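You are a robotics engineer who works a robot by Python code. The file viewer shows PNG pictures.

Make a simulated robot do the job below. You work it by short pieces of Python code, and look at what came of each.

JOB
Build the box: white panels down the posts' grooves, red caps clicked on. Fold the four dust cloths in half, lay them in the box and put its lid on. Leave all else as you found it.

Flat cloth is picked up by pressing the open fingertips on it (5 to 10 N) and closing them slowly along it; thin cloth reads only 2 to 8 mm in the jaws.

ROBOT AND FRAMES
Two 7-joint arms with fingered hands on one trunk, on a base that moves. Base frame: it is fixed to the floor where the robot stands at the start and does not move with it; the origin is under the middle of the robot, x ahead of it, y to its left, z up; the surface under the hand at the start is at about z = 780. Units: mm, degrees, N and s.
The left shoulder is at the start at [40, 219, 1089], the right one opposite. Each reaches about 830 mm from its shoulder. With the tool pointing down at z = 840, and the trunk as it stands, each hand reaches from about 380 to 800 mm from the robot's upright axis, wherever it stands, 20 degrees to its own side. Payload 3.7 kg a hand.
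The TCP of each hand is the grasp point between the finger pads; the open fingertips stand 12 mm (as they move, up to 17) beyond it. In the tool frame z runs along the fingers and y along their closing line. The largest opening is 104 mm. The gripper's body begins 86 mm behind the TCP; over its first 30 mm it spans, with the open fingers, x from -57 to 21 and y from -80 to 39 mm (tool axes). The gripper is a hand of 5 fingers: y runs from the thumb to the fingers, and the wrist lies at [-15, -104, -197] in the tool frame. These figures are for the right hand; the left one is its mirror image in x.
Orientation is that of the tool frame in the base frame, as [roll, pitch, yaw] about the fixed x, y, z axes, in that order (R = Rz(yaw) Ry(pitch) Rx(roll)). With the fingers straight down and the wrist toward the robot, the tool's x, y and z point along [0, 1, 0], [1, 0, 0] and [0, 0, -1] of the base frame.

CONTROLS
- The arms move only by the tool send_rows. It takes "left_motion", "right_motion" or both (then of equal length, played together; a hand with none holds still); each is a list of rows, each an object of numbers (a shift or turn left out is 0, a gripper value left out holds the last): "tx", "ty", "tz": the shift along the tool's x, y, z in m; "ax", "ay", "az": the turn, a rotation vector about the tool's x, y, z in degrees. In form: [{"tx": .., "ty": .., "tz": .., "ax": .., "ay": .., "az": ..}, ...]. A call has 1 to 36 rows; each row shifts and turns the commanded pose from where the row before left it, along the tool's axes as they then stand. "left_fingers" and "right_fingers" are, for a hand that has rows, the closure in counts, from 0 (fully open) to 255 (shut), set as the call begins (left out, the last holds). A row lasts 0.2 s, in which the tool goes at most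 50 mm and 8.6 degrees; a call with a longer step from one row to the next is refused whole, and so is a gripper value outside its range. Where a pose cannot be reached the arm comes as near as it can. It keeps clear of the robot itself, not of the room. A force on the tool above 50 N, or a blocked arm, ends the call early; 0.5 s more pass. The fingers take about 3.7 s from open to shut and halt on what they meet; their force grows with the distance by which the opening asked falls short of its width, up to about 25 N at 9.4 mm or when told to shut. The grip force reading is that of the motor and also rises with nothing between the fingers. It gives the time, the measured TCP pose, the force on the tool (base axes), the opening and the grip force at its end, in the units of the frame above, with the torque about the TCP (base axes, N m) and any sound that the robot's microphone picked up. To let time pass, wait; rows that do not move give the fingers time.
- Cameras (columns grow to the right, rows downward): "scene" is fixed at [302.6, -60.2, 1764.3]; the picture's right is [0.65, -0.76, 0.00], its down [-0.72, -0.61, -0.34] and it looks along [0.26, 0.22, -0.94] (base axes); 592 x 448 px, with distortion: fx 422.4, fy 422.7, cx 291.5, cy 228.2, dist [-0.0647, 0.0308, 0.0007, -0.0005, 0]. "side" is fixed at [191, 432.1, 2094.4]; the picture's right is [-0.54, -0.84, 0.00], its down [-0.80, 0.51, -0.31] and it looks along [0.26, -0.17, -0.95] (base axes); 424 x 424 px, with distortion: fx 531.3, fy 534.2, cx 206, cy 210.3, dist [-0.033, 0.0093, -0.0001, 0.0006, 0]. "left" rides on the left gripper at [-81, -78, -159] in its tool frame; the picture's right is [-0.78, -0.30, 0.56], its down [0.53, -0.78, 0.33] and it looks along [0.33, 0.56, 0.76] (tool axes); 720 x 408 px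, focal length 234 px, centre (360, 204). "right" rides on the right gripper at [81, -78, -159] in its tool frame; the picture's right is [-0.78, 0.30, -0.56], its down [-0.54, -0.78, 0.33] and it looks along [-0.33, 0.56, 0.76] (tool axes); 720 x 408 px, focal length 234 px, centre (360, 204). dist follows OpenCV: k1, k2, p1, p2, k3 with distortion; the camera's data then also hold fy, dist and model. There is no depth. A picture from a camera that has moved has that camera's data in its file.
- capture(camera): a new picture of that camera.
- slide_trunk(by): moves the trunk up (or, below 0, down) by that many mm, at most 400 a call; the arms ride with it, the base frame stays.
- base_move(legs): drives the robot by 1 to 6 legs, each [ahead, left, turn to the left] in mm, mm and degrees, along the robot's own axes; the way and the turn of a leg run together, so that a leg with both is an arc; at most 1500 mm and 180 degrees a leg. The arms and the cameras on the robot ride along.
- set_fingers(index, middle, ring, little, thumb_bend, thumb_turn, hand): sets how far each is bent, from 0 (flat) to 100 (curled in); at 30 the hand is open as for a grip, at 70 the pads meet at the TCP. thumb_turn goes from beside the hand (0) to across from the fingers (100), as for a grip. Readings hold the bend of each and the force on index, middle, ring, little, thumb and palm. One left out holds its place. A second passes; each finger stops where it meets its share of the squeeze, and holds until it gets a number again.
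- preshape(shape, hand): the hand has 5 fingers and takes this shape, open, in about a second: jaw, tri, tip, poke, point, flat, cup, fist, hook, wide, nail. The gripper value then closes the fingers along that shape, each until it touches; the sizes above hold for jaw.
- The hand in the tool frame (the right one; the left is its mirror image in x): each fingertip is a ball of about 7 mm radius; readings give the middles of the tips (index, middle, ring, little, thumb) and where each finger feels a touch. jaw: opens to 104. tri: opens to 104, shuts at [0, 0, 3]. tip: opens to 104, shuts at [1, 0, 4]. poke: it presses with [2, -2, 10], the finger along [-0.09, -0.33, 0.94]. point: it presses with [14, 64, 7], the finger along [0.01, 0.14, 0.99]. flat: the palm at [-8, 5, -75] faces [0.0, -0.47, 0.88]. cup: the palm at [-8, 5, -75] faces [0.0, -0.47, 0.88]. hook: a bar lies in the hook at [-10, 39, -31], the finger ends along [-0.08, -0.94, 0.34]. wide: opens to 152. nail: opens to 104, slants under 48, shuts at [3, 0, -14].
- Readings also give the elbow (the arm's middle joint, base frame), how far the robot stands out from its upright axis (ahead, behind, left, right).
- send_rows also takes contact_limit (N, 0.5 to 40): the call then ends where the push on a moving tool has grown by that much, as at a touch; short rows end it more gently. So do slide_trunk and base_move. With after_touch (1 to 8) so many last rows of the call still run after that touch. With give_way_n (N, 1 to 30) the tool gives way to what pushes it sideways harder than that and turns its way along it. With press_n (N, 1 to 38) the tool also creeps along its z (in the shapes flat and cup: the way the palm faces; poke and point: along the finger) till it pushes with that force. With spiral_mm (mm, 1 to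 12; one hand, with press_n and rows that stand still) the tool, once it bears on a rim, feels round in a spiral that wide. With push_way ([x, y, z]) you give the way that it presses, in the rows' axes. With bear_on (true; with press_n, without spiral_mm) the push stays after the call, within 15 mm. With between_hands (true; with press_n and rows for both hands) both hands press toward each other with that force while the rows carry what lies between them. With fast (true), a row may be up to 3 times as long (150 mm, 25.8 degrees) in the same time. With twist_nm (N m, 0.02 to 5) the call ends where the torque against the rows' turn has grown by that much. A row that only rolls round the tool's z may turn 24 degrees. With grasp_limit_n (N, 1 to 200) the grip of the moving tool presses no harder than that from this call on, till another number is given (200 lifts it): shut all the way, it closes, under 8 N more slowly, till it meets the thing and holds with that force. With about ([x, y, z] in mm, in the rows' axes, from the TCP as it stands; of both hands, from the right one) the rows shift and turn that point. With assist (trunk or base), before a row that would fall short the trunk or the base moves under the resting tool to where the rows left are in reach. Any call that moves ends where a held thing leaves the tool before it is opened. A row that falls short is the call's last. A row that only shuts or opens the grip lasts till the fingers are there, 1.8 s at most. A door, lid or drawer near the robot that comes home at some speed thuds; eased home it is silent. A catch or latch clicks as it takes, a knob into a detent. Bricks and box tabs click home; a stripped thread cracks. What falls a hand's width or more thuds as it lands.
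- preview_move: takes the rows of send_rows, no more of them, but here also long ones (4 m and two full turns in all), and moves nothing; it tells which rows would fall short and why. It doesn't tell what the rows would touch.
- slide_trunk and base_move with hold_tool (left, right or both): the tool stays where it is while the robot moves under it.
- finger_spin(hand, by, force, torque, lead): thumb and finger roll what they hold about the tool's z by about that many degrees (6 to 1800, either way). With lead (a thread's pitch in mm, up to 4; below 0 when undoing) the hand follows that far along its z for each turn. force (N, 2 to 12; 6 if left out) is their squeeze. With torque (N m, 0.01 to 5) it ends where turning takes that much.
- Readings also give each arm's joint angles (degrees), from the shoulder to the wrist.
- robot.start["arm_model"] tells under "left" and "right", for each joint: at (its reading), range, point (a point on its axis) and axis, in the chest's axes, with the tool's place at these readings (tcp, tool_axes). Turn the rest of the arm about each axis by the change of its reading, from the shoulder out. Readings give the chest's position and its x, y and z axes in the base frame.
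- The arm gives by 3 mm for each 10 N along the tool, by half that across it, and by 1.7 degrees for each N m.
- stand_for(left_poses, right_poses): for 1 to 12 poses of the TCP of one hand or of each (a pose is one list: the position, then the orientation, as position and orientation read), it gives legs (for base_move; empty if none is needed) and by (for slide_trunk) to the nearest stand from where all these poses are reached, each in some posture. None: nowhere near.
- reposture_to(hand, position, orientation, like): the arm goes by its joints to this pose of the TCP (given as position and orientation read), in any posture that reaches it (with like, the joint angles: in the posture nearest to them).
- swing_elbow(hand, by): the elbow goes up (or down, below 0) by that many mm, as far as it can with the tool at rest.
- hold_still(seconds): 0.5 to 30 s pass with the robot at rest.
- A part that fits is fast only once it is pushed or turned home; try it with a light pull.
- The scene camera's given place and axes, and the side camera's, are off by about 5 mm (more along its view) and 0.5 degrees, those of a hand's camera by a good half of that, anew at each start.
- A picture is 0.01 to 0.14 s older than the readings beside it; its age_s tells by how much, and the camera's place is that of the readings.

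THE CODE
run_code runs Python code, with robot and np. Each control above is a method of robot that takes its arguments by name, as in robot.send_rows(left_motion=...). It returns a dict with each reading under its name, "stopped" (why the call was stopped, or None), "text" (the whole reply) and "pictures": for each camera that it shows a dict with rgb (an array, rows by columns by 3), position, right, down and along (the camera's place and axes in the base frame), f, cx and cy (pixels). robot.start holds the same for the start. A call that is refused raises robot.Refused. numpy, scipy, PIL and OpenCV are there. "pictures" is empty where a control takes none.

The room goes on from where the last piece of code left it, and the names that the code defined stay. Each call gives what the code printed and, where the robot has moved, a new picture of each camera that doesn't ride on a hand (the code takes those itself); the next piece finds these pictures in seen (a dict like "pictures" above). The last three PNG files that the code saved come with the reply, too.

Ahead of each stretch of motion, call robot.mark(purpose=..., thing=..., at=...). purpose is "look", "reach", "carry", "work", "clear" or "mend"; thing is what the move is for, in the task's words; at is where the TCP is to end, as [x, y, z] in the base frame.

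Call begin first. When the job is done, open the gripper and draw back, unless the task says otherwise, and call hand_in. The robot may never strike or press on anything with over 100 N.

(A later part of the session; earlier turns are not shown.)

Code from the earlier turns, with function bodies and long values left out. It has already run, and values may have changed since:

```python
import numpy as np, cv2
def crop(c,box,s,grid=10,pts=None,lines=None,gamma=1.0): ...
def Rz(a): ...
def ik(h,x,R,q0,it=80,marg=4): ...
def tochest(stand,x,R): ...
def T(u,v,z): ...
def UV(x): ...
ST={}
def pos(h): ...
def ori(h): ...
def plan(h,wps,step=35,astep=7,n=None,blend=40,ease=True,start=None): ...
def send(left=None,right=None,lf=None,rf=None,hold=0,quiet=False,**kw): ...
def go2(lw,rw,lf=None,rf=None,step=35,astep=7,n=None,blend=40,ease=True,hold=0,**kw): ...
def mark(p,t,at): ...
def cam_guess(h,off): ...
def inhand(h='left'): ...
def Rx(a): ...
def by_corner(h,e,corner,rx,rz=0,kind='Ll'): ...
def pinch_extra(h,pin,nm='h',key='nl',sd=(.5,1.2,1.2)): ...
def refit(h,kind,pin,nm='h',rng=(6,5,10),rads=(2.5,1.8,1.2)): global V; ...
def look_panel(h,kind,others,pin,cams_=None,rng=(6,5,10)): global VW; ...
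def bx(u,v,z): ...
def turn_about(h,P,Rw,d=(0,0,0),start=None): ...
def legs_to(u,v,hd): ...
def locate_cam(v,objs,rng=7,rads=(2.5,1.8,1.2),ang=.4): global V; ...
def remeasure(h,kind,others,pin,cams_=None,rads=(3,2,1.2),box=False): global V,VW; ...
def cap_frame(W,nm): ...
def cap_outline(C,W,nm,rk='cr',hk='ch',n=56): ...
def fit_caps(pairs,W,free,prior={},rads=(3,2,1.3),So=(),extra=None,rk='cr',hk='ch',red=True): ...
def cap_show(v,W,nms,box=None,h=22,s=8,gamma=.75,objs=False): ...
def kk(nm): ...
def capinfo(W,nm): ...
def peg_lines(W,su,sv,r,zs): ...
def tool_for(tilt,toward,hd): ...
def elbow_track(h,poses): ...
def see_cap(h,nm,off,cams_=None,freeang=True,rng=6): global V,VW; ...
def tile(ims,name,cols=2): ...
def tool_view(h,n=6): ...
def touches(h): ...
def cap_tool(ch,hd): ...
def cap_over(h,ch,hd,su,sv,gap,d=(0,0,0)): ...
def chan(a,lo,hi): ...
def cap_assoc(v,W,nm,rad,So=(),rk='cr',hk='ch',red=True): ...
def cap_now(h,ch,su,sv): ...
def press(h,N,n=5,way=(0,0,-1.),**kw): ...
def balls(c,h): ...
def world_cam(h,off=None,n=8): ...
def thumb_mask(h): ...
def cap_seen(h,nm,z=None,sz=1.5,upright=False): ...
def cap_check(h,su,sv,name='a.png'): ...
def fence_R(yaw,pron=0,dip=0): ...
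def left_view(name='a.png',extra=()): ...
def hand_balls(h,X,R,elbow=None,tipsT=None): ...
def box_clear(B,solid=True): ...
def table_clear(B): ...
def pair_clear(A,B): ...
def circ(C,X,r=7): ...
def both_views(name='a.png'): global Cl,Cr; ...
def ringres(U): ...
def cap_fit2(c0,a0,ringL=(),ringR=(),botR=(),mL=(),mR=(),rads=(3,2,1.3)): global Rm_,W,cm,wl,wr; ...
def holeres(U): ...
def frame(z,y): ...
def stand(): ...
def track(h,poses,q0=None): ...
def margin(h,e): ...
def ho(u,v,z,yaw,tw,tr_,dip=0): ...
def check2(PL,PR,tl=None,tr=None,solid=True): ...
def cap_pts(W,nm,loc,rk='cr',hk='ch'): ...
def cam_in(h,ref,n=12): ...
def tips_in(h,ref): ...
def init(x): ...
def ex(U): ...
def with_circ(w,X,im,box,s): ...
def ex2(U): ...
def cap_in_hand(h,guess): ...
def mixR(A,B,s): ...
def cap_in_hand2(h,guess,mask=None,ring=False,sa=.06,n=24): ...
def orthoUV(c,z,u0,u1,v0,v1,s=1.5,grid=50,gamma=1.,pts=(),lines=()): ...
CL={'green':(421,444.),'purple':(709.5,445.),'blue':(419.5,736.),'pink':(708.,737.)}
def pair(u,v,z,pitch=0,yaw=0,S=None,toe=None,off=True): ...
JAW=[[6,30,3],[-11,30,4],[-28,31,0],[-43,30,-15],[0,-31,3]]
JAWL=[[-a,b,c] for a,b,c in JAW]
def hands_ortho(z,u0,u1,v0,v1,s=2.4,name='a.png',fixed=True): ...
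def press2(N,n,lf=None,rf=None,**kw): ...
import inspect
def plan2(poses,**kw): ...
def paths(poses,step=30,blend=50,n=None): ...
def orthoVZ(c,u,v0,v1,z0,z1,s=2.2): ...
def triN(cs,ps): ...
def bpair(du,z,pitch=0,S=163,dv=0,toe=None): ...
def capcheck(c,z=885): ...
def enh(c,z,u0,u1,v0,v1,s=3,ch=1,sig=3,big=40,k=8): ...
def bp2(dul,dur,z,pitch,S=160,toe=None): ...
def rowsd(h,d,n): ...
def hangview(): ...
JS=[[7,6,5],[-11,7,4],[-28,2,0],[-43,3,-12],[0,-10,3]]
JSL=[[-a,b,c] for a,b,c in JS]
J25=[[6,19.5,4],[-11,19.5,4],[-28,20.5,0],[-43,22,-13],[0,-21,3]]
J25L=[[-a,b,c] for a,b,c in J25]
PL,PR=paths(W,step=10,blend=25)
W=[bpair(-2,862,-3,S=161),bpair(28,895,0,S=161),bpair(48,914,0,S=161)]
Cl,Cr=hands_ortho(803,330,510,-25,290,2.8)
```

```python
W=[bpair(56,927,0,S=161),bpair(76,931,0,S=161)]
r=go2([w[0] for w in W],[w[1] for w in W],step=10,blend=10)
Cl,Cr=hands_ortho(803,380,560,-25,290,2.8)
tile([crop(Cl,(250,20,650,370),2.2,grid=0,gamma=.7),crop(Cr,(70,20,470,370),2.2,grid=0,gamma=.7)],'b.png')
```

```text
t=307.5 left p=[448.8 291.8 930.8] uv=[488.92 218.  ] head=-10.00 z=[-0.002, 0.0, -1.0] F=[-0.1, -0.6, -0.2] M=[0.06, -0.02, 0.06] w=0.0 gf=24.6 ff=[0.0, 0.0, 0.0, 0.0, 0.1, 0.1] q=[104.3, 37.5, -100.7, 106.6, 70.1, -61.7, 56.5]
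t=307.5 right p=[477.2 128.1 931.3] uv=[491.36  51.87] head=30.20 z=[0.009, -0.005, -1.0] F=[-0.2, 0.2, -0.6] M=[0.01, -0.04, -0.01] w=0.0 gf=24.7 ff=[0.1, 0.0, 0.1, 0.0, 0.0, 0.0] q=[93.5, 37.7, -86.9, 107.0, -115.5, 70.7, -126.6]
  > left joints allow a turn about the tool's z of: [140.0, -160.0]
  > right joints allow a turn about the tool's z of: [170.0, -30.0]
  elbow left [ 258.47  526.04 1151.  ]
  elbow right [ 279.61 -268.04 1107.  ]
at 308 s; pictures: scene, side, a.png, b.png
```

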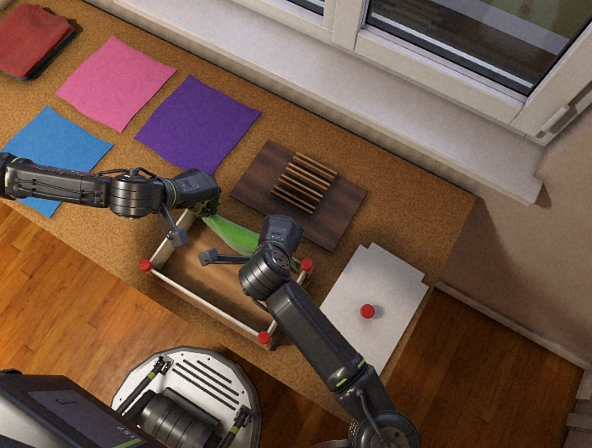

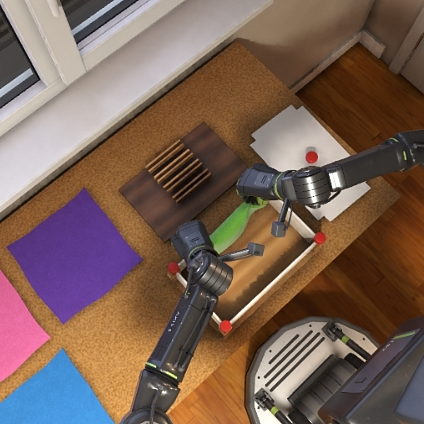

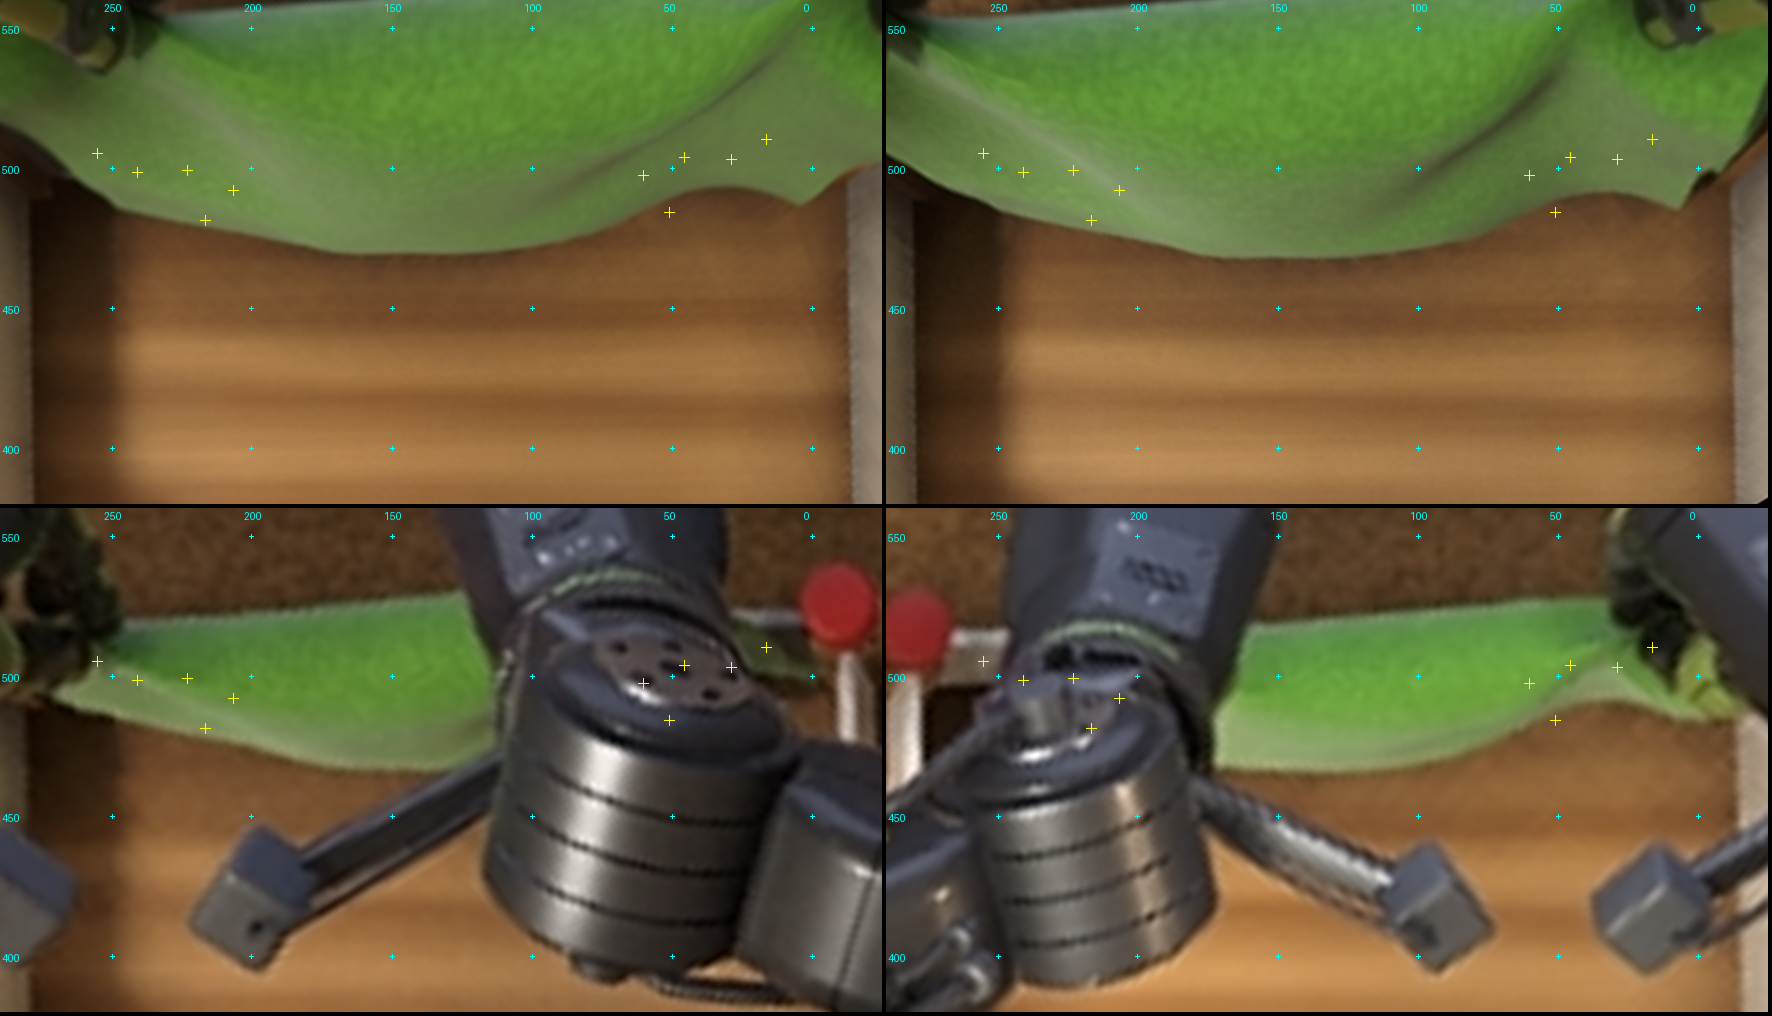

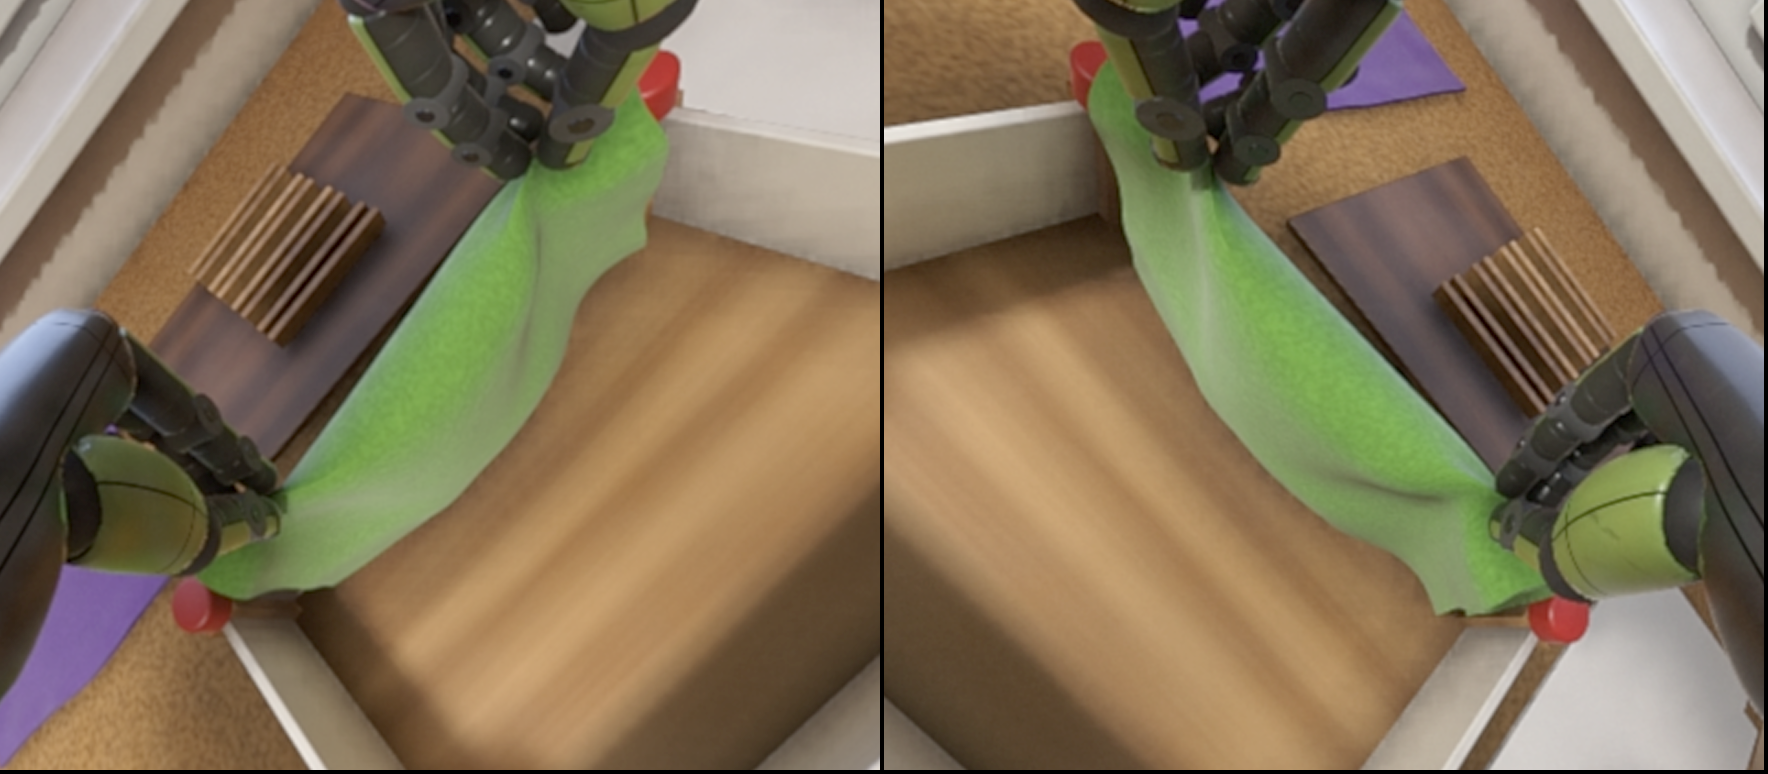

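```python
W=[bpair(64,918,0,S=161),bpair(44,904,0,S=161),bpair(10,877,-2,S=161)]
r=go2([w[0] for w in W],[w[1] for w in W],step=12,blend=15)
Cl,Cr=hands_ortho(805,330,510,-25,290,2.8)
tile([crop(Cl,(250,20,650,370),2.2,grid=0,gamma=.7),crop(Cr,(70,20,470,370),2.2,grid=0,gamma=.7)],'b.png')
```

```text
t=310.1 left p=[383.6 280.2 876.6] uv=[422.71 216.74] head=-9.91 z=[-0.031, -0.003, -1.0] F=[-0.1, -0.7, -0.1] M=[0.06, -0.03, 0.05] w=0.0 gf=25.2 ff=[0.0, 0.0, 0.0, 0.0, 0.0, 0.0] q=[99.7, 41.0, -104.0, 120.7, 59.2, -63.4, 69.6]
t=310.1 right p=[411.6 115.7 877.7] uv=[424.63  49.89] head=29.73 z=[-0.039, -0.002, -0.999] F=[-0.2, 0.4, -0.3] M=[-0.01, -0.03, -0.01] w=0.0 gf=25.0 ff=[0.0, 0.0, 0.1, 0.1, 0.0, 0.0] q=[87.8, 41.8, -89.8, 120.6, -122.9, 71.9, -115.4]
  > left joints allow a turn about the tool's z of: [210.0, -120.0]
  > right joints allow a turn about the tool's z of: [320.0, -30.0]
  elbow left [ 250.67  541.35 1129.  ]
  elbow right [ 266.59 -286.33 1082.  ]
at 310 s; pictures: scene, side, a.png, b.png
```

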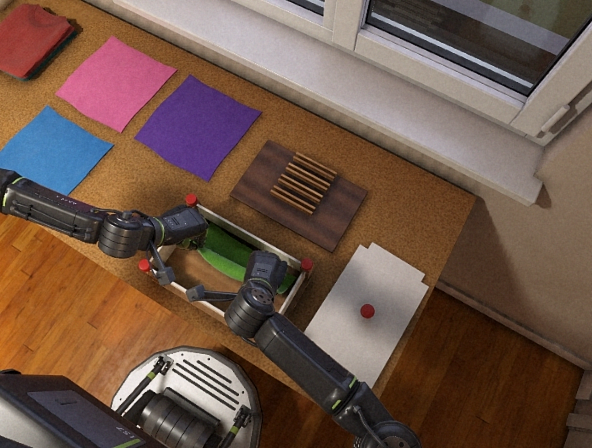

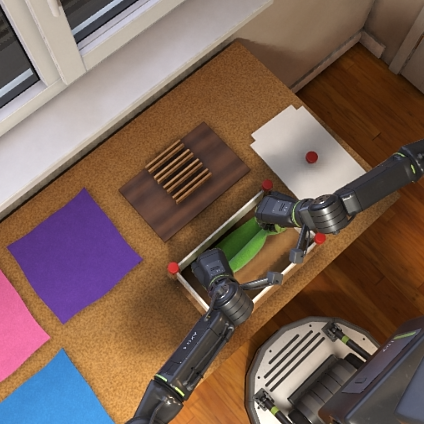

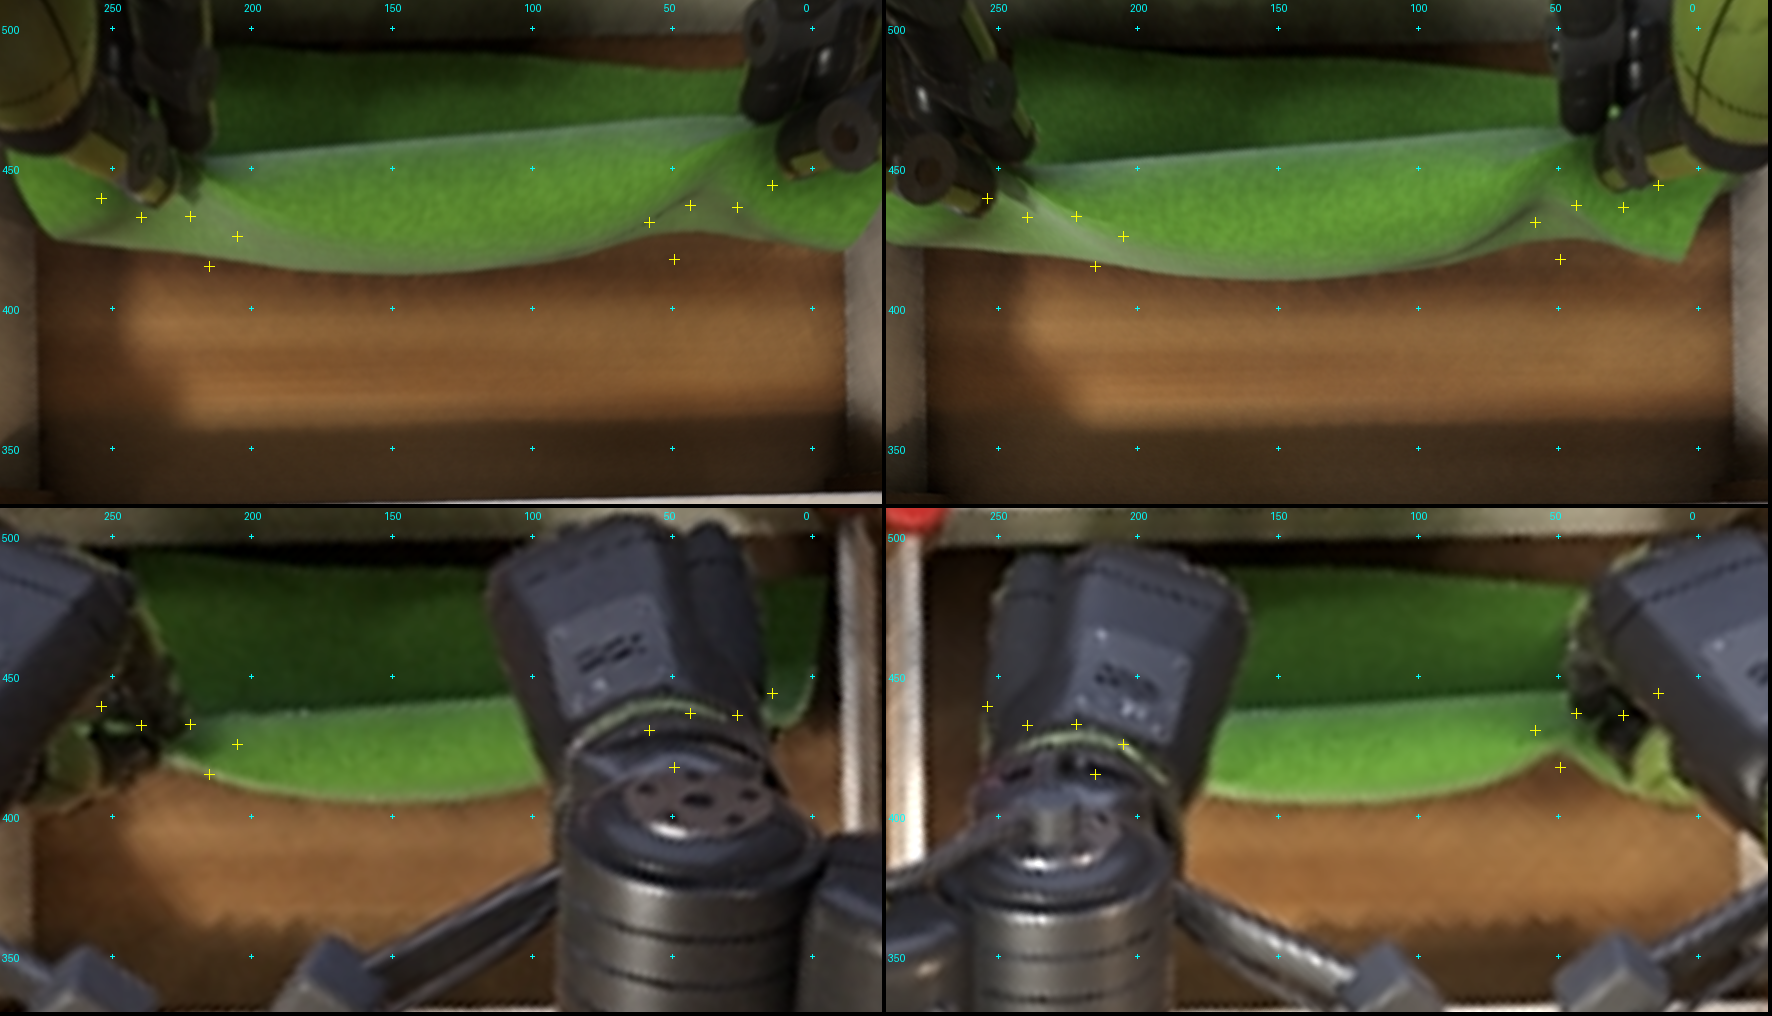

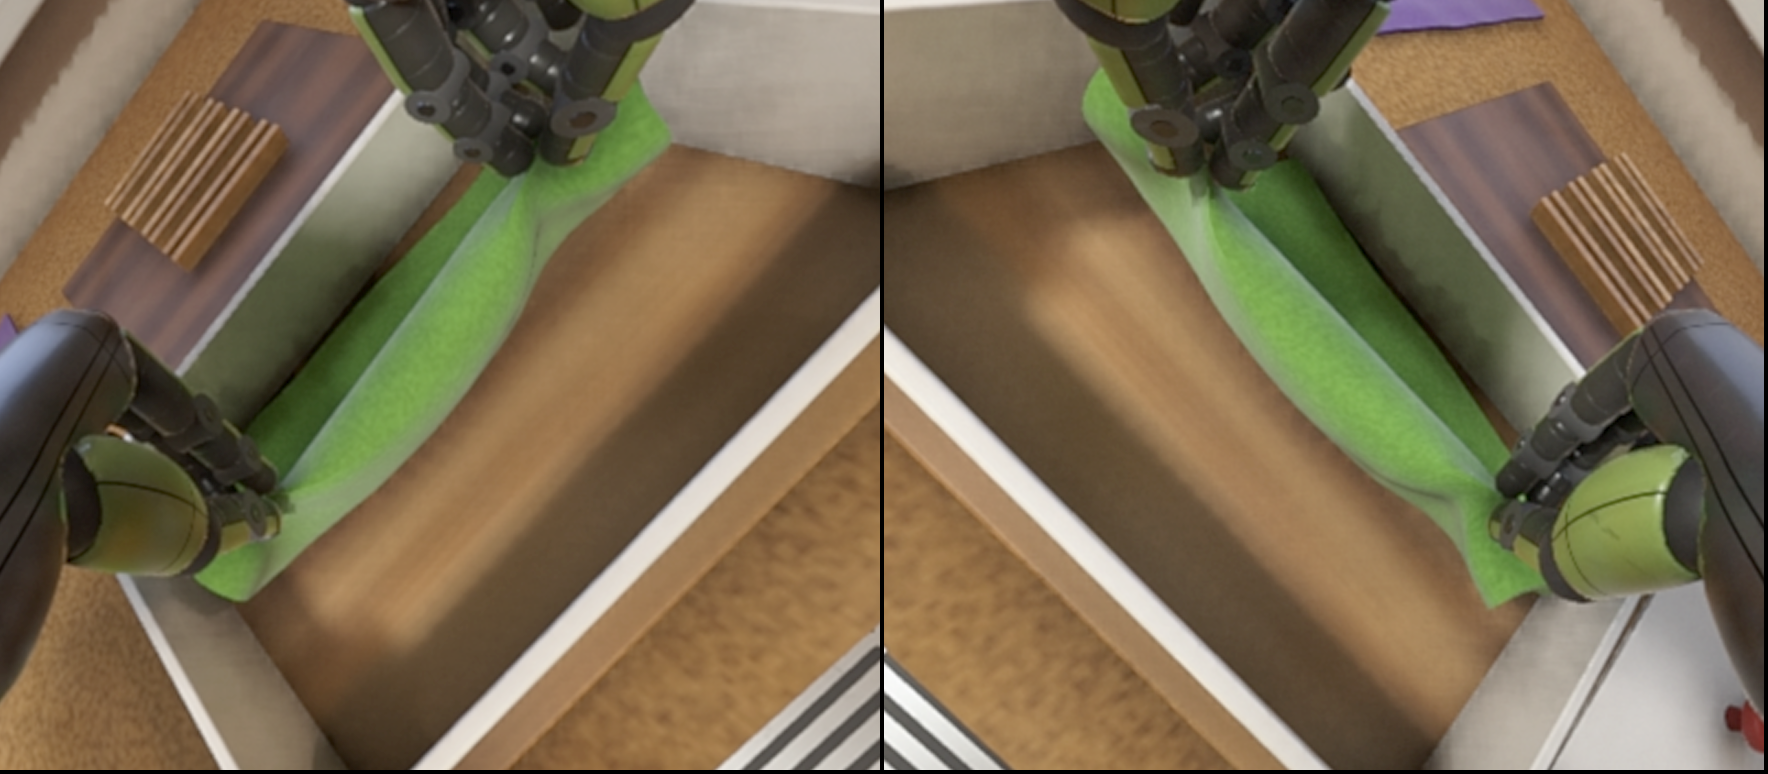

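```python
W=[bpair(-18,853,-6,S=161),bpair(-41,826,-11,S=161)]
r=go2([w[0] for w in W],[w[1] for w in W],step=12,blend=15)
Cl,Cr=hands_ortho(807,330,510,-25,290,2.8)
tile([crop(Cl,(250,20,650,370),2.2,grid=0,gamma=.7),crop(Cr,(70,20,470,370),2.2,grid=0,gamma=.7)],'b.png')
```

```text
t=312.2 left p=[333.  271.2 825.7] uv=[371.33 215.77] head=-10.21 z=[-0.184, -0.039, -0.982] F=[-0.1, -0.5, -0.2] M=[0.04, -0.07, 0.03] w=0.0 gf=25.5 ff=[0.0, 0.0, 0.0, 0.0, 0.0, 0.0] q=[95.4, 41.4, -107.2, 123.9, 60.7, -62.4, 72.8]
t=312.2 right p=[362.4 106.8 826.1] uv=[374.65  48.79] head=30.55 z=[-0.184, -0.035, -0.982] F=[0.1, 0.8, -0.3] M=[-0.06, -0.02, -0.01] w=0.0 gf=24.7 ff=[0.0, 0.0, 0.1, 0.0, 0.0, 0.0] q=[82.7, 42.5, -92.5, 123.7, -121.7, 71.7, -113.0]
  > left joints allow a turn about the tool's z of: [210.0, -120.0]
  > right joints allow a turn about the tool's z of: [320.0, -40.0]
  elbow left [ 251.12  543.51 1107.9 ]
  elbow right [ 262.92 -289.7  1058.  ]
at 312 s; pictures: scene, side, a.png, b.png
```

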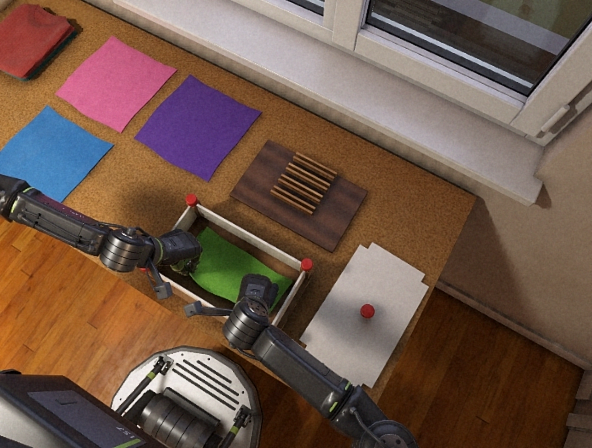

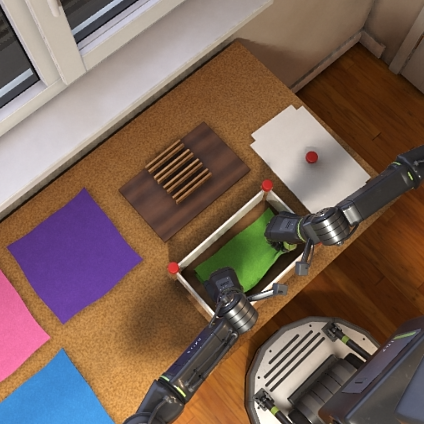

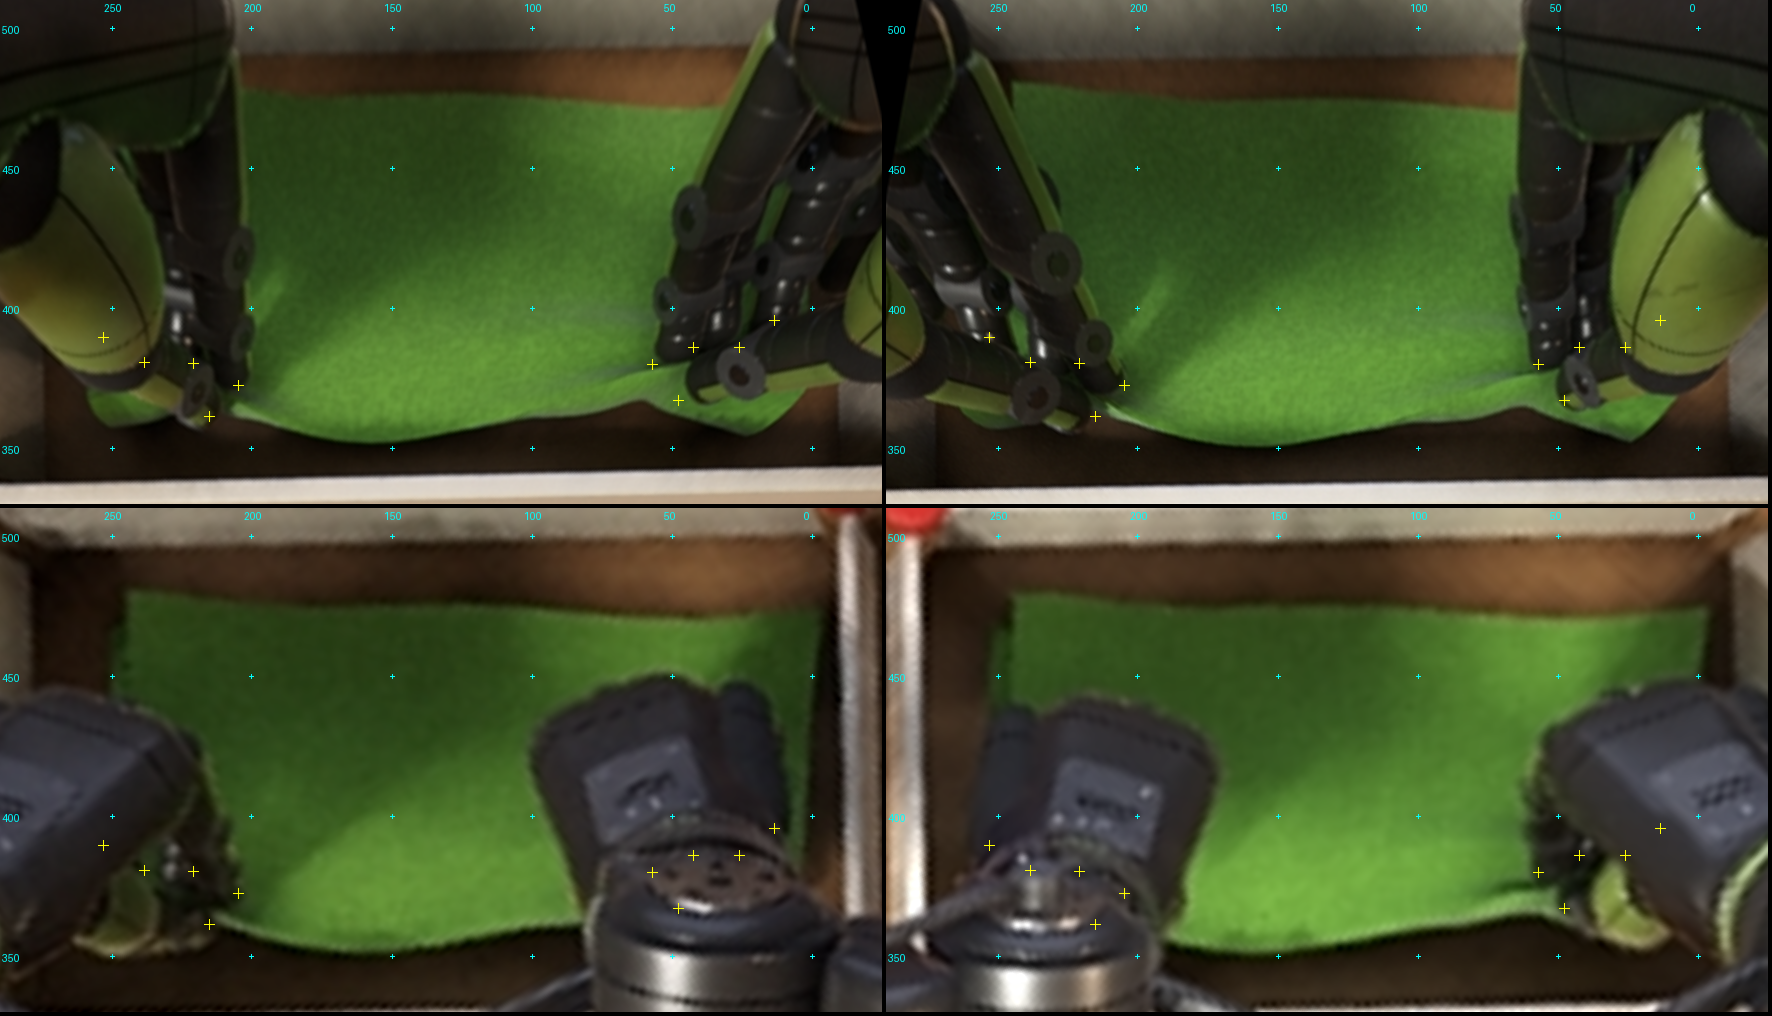

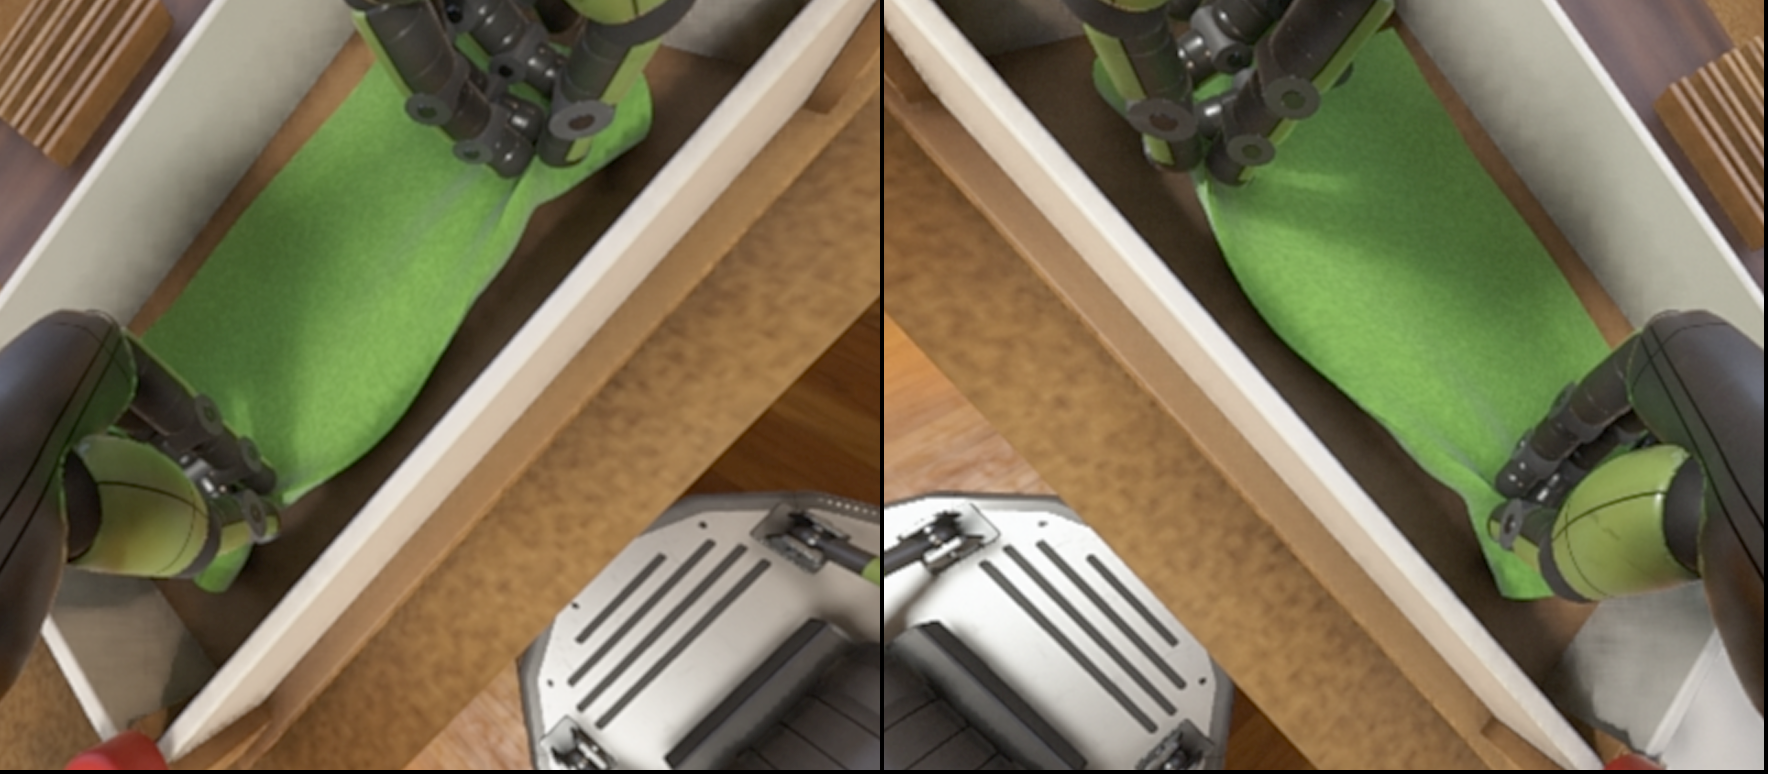

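```python
W=[bpair(-37,858,-8,S=161),bpair(-15,925,0,S=166)]
mark('clear','green dust cloth',W[-1][1][0])
PL,PR=paths(W,step=22,blend=30)
PL=[(pos('left'),ori('left'))]*4+PL;PR=[(pos('right'),ori('right'))]*4+PR
check2(PL,PR,JAWL,JAW,solid=False)
r=send(left=PL,right=PR,lf=140,rf=140)
Cl,Cr=hands_ortho(807,330,510,-25,290,2.8)
```

```text
rows: boxL boxR tabL tabR pair errL errR elbL elbR
[[   6    6    6    6    7    9   14   26   41   52   57]
 [   6    6    6    6    7    9   14   26   42   53   57]
 [  31   31   31   31   39   55   74   94  113  128  135]
 [  31   31   31   31   39   55   75   94  114  129  136]
 [  16   16   16   16   16   15   16   17   18   19   20]
 [   0    0    0    0    0    0    0    0    0    0    0]
 [   0    0    0    0    0    0    0    0    0    0    0]
 [1108 1108 1108 1108 1112 1120 1129 1138 1146 1152 1155]
 [1057 1057 1057 1057 1061 1068 1077 1085 1094 1101 1104]]
[ 235.87  550.51 1155.35    0.    106.13   43.47 -101.47  126.89   64.36  -67.36   70.86] [ 262.92 -293.91 1103.84    0.     92.89   43.2   -86.33  126.74 -118.47   77.44 -113.3 ]
t=315.7 left p=[359.  277.7 925. ] uv=[398.02 218.12] head=-10.10 z=[0.0, -0.0, -1.0] F=[0.0, -0.4, -0.6] M=[0.04, -0.04, 0.03] w=45.5 gf=0.0 ff=[0.1, 0.1, 0.0, 0.0, 0.0, 0.1] q=[106.4, 43.3, -101.3, 127.1, 64.5, -67.7, 71.0]
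t=315.7 right p=[388.3 109.1 925.9] uv=[400.59  47.01] head=30.20 z=[-0.007, -0.002, -1.0] F=[-0.1, 0.3, -0.6] M=[0.0, -0.05, -0.04] w=44.9 gf=0.1 ff=[0.0, 0.0, 0.0, 0.0, 0.0, 0.0] q=[93.6, 43.4, -86.6, 126.7, -117.6, 77.1, -113.6]
  > left joints allow a turn about the tool's z of: [220.0, -140.0]
  > right joints allow a turn about the tool's z of: [320.0, -40.0]
  elbow left [ 237.1   550.89 1156.  ]
  elbow right [ 261.37 -293.7  1107.  ]
at 316 s; pictures: scene, side, a.png
```

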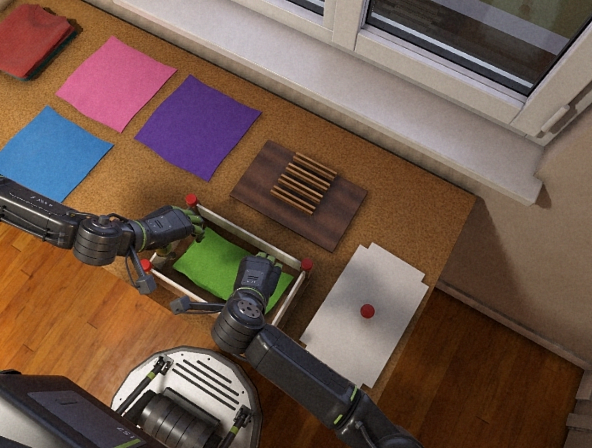

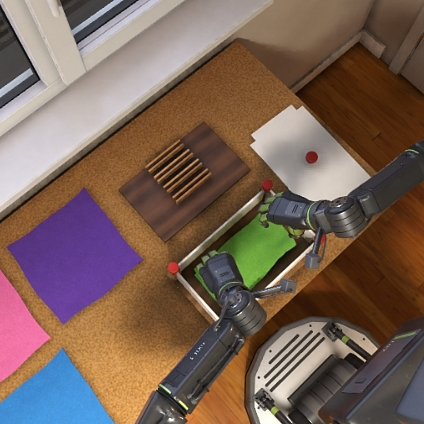

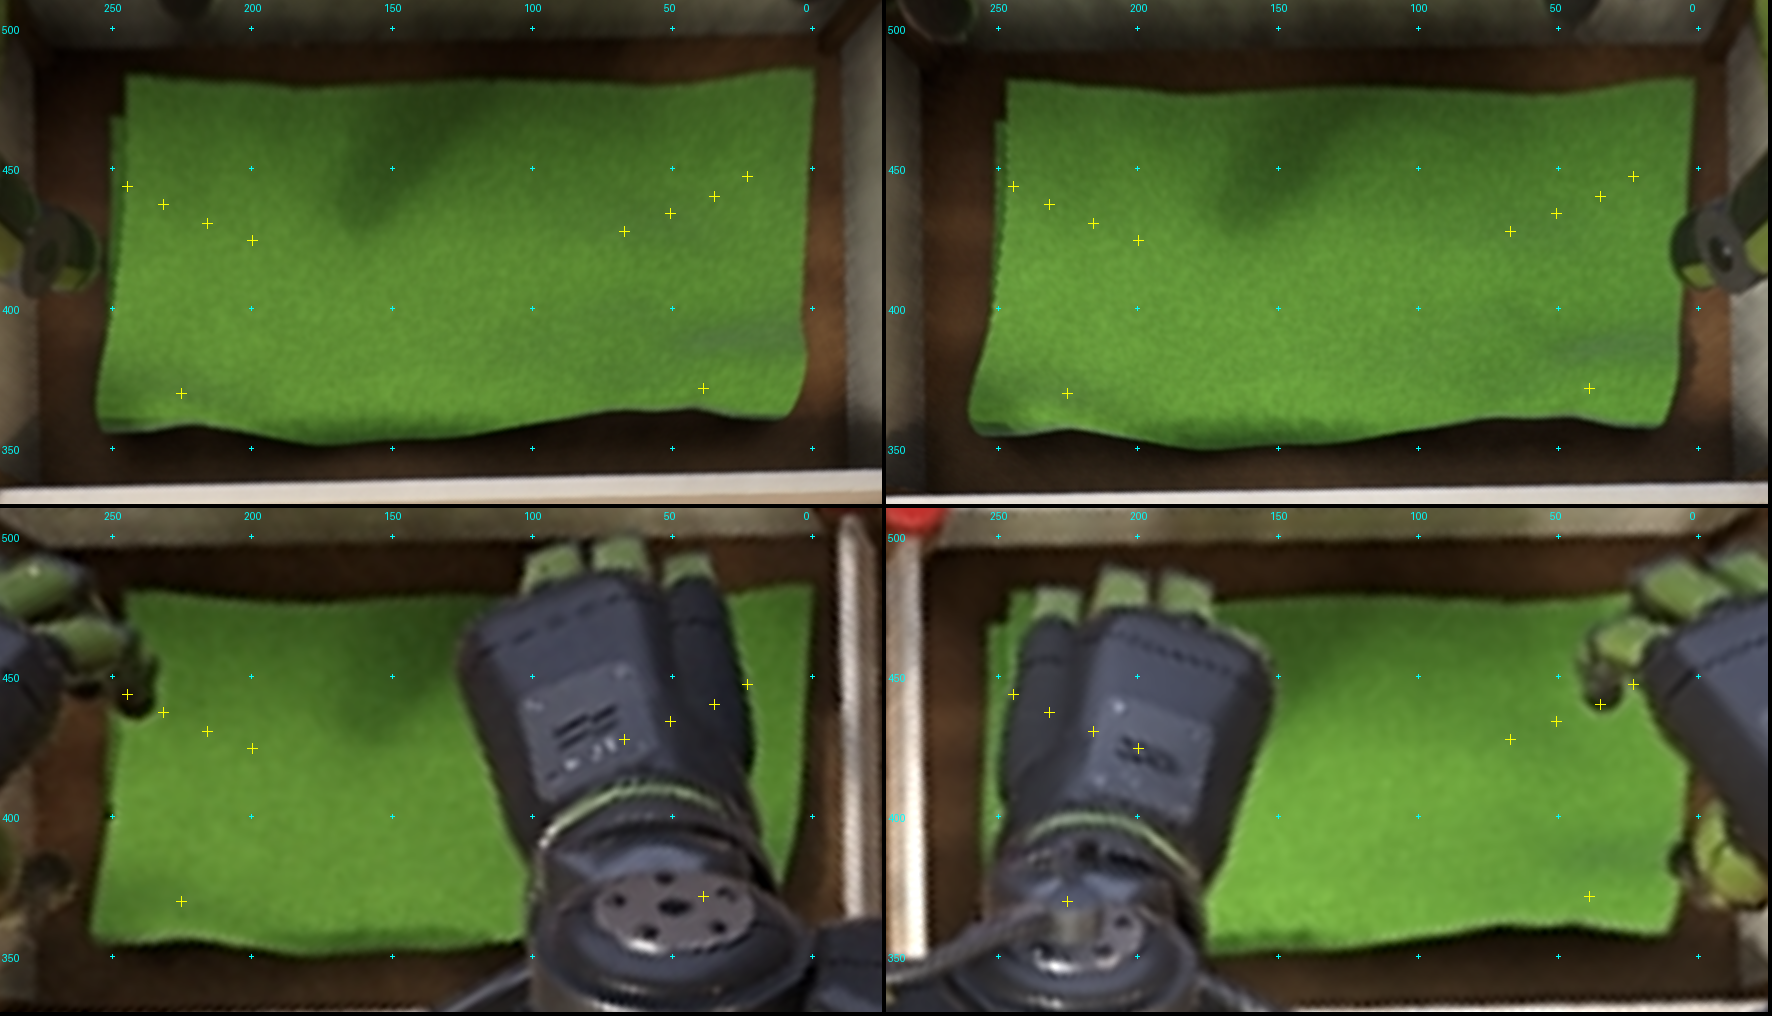

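```python
print(stand(), CL, ST['robot x, y, heading'])
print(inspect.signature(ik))
print([ (j['range']) for j in robot.start['arm_model']['left']['joints']] if 'joints' in robot.start['arm_model']['left'] else robot.start['arm_model']['left'].keys())
print([ (j['range']) for j in robot.start['arm_model']['right']['joints']])
def trackS(h,poses,st,q0):
    q=np.array(q0);out=[]
    for X,R in poses:
        q,e,P=ik(h,*tochest(st,X,R),q,it=14,marg=1); out.append(np.r_[UV(Rz(st[2])@P[3]+[st[0],st[1],st[3]]),e,q])
    return np.array(out)
def evalstand(u,v,hd,zc,seq):
    p=T(u,v,0); st=(p[0],p[1],hd,zc); st0=stand(); res=[]
    for i,h in enumerate(('left','right')):
        X0=pos(h)-[st0[0],st0[1],st0[3]]; Q=Rz(hd-st0[2]); start=(Q@X0+[st[0],st[1],zc],Q@ori(h))
        q=ST[h+'_joint angles']; rows=[]
        for w in seq:
            P=plan(h,[w[i]],step=30,start=start,ease=False); t=trackS(h,P,st,q); q=t[-1,4:]; start=P[-1]; rows.append(np.r_[t[:,3].max(),t[-1,:3],t[-1,4:]])
        res.append(np.array(rows))
    return res
def cseq(name):
    cu,cv=CL[name]; cu+=6
    return [pair(cu,cv,880),pair(cu,cv,793),pair(cu,cv,1020),bpair(76,1020),bpair(76,942),bpair(10,888),bpair(-41,838,-11),bpair(-15,925)]
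np.set_printoptions(linewidth=200,suppress=True)
for b in((0,420,9),(0,380,9)):
    for nm in('purple','blue'):
        print(b,nm)
        for a in evalstand(*b,1089,cseq(nm)): print(a.round(0).astype(int))
```

```text
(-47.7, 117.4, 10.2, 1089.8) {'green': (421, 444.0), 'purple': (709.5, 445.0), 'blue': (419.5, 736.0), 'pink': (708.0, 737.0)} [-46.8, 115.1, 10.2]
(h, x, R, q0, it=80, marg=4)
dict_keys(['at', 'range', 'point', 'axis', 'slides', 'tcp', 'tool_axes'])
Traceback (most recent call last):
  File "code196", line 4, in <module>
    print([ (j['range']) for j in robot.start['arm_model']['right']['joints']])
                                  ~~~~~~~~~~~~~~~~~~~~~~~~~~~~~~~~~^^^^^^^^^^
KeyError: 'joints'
at 316 s; pictures: none, as the robot has not moved
```

```python
for h in('left','right'): print(robot.start['arm_model'][h]['range'])
def trackS(h,poses,st,q0):
    q=np.array(q0);out=[]
    for X,R in poses:
        q,e,P=ik(h,*tochest(st,X,R),q,it=14,marg=1); out.append(np.r_[UV(Rz(st[2])@P[3]+[st[0],st[1],st[3]]),e,q])
    return np.array(out)
def evalstand(u,v,hd,zc,seq):
    p=T(u,v,0); st=(p[0],p[1],hd,zc); st0=stand(); res=[]
    for i,h in enumerate(('left','right')):
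        X0=pos(h)-[st0[0],st0[1],st0[3]]; Q=Rz(hd-st0[2]); start=(Q@X0+[st[0],st[1],zc],Q@ori(h))
        q=ST[h+'_joint angles']; rows=[]
        for w in seq:
            P=plan(h,[w[i]],step=30,start=start,ease=False); t=trackS(h,P,st,q); q=t[-1,4:]; start=P[-1]; rows.append(np.r_[t[:,3].max(),t[-1,:3],t[-1,4:]])
        res.append(np.array(rows))
    return res
def cseq(name):
    cu,cv=CL[name]; cu+=6
    return [pair(cu,cv,880),pair(cu,cv,793),pair(cu,cv,1020),bpair(76,1020),bpair(76,942),bpair(10,888),bpair(-41,838,-11),bpair(-15,925)]
np.set_printoptions(linewidth=200,suppress=True)
for b in((0,420,9),(0,380,9)):
    for nm in('purple','blue'):
        print(b,nm)
        print(np.hstack(evalstand(*b,1089,cseq(nm))).round(0).astype(int))
```

```text
[[-66.0, 170.0], [-23.0, 147.0], [-147.0, 147.0], [2.0, 144.0], [-164.0, 164.0], [-115.0, 115.0], [-172.0, 172.0]]
[[-66.0, 170.0], [-23.0, 147.0], [-147.0, 147.0], [2.0, 144.0], [-164.0, 164.0], [-115.0, 115.0], [-172.0, 172.0]]
(0, 420, 9) purple
[[   0  351  693 1092   91   14  -96   40   90  -50    8    0  356  185 1076   87    6  -84   35 -103   54 -169]
 [   0  350  678 1045   82   11  -97   34   90  -42    5    1  353  200 1046   83    3 -100   29  -90   42 -171]
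 [   0  347  667 1159  103    9  -92   30   96  -64    1   26  351  190 1144   99    5  -77   30 -104   67 -170]
 [   0  316  550 1217  115  -12  -97   68   84  -70   65   14  142 -100 1114  101   74  -80  101  -90   74 -170]
 [   0  329  549 1185  109  -13 -104   72   78  -65   73   13  124 -104 1127  119   76 -114  104  -90   55 -170]
 [   0  329  544 1178  108  -14 -108   87   70  -65   91    8   65 -117 1096  141   88 -143  117  -96   51 -170]
 [   0  336  542 1146  102  -14 -108   88   74  -64   92    5   56 -118 1085  123   91 -131  119  -96   57 -170]
 [   0  321  547 1202  112  -13 -103   91   74  -69   92    5   39 -117 1123   30   97  -27  121  -90   53 -170]]
(0, 420, 9) blue
[[   0   51  955 1087  106   91 -108  112   89  -51    0    0  338  306 1086   89  -16  -92   79 -127   80 -101]
 [   0   67  954 1085   97   88 -117  108   83  -34    2    0  332  310 1039   81  -17 -100   76 -134   73  -97]
 [   0   72  953 1107  118   87  -95  107   98  -75    1    0  327  312 1159  103  -17  -78   74 -115   89 -110]
 [   0  320  551 1209  113  -12  -95   68   82  -72   65   13  143 -100 1110   99   74  -77  100  -90   74 -170]
 [   0  332  551 1176  107  -12 -101   72   75  -67   72   12  125 -105 1125  117   76 -113  104  -90   56 -170]
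 [   0  333  548 1166  105  -13 -105   87   68  -68   90    7   65 -117 1096  142   88 -143  117  -96   51 -170]
 [   0  339  546 1134   99  -13 -106   88   72  -67   91    4   55 -118 1084  124   91 -132  119  -95   57 -170]
 [   0  327  550 1190  110  -12 -101   91   71  -72   91    5   39 -117 1120   33   96  -30  121  -90   54 -170]]
(0, 380, 9) purple
[[   0  346  679 1093   91   18  -96   42   93  -50    4    0  355  187 1077   87   -2  -84   27 -103   54 -170]
 [   0  346  664 1046   82   16  -97   36   92  -42    1    3  350  200 1043   82   -4 -100   22  -90   42 -170]
 [   0  343  653 1159  103   14  -93   32   97  -64   -2    8  347  193 1157  102   -2  -90   25  -90   63 -171]
 [   0  322  551 1226  116   -5  -98   77   84  -69   67    0  153 -134 1130  110   71  -90  102  -87   70 -168]
 [   0  335  549 1194  110   -5 -104   82   76  -64   75    0  143 -140 1110  102   74  -95  106  -93   59 -167]
 [   0  336  542 1185  109   -7 -108   95   68  -65   93    0   83 -155 1092   97   85  -99  121 -101   53 -162]
 [   0  344  539 1153  103   -7 -109   97   72  -64   94    0   75 -157 1087   94   87 -102  123  -99   56 -163]
 [   0  328  544 1209  113   -6 -104   99   72  -69   94    0   61 -158 1092  102   89  -95  125  -96   60 -163]]
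(0, 380, 9) blue
[[   0   42  915 1085  106   93 -108  105   95  -52  -10   20  334  276 1087   90  -18  -93   76 -126   74 -101]
 [   0   57  915 1084   98   90 -117  102   94  -35  -12   33  316  295 1016   75  -22  -95   68 -139   74 -103]
 [   0   65  914 1103  118   88  -95  100  100  -76   -7   49  313  295 1175  106  -22  -80   63 -113   85 -108]
 [   0  327  553 1215  114   -4  -95   77   81  -72   67    0  162 -133 1105   94   70  -71  102  -91   76 -168]
 [   0  340  552 1181  107   -5 -101   82   73  -67   74    0  146 -140 1086   86   74  -76  106  -96   64 -167]
 [   0  342  547 1169  105   -6 -105   95   65  -69   91    0   83 -155 1084   79   85  -79  121 -101   55 -162]
 [   0  348  544 1136   99   -6 -106   97   70  -67   93    0   74 -157 1082   75   87  -83  123  -99   57 -163]
 [   0  335  548 1193  110   -5 -101   99   70  -73   92    0   61 -158 1091   83   89  -76  125  -96   60 -163]]
at 316 s; pictures: none, as the robot has not moved
```

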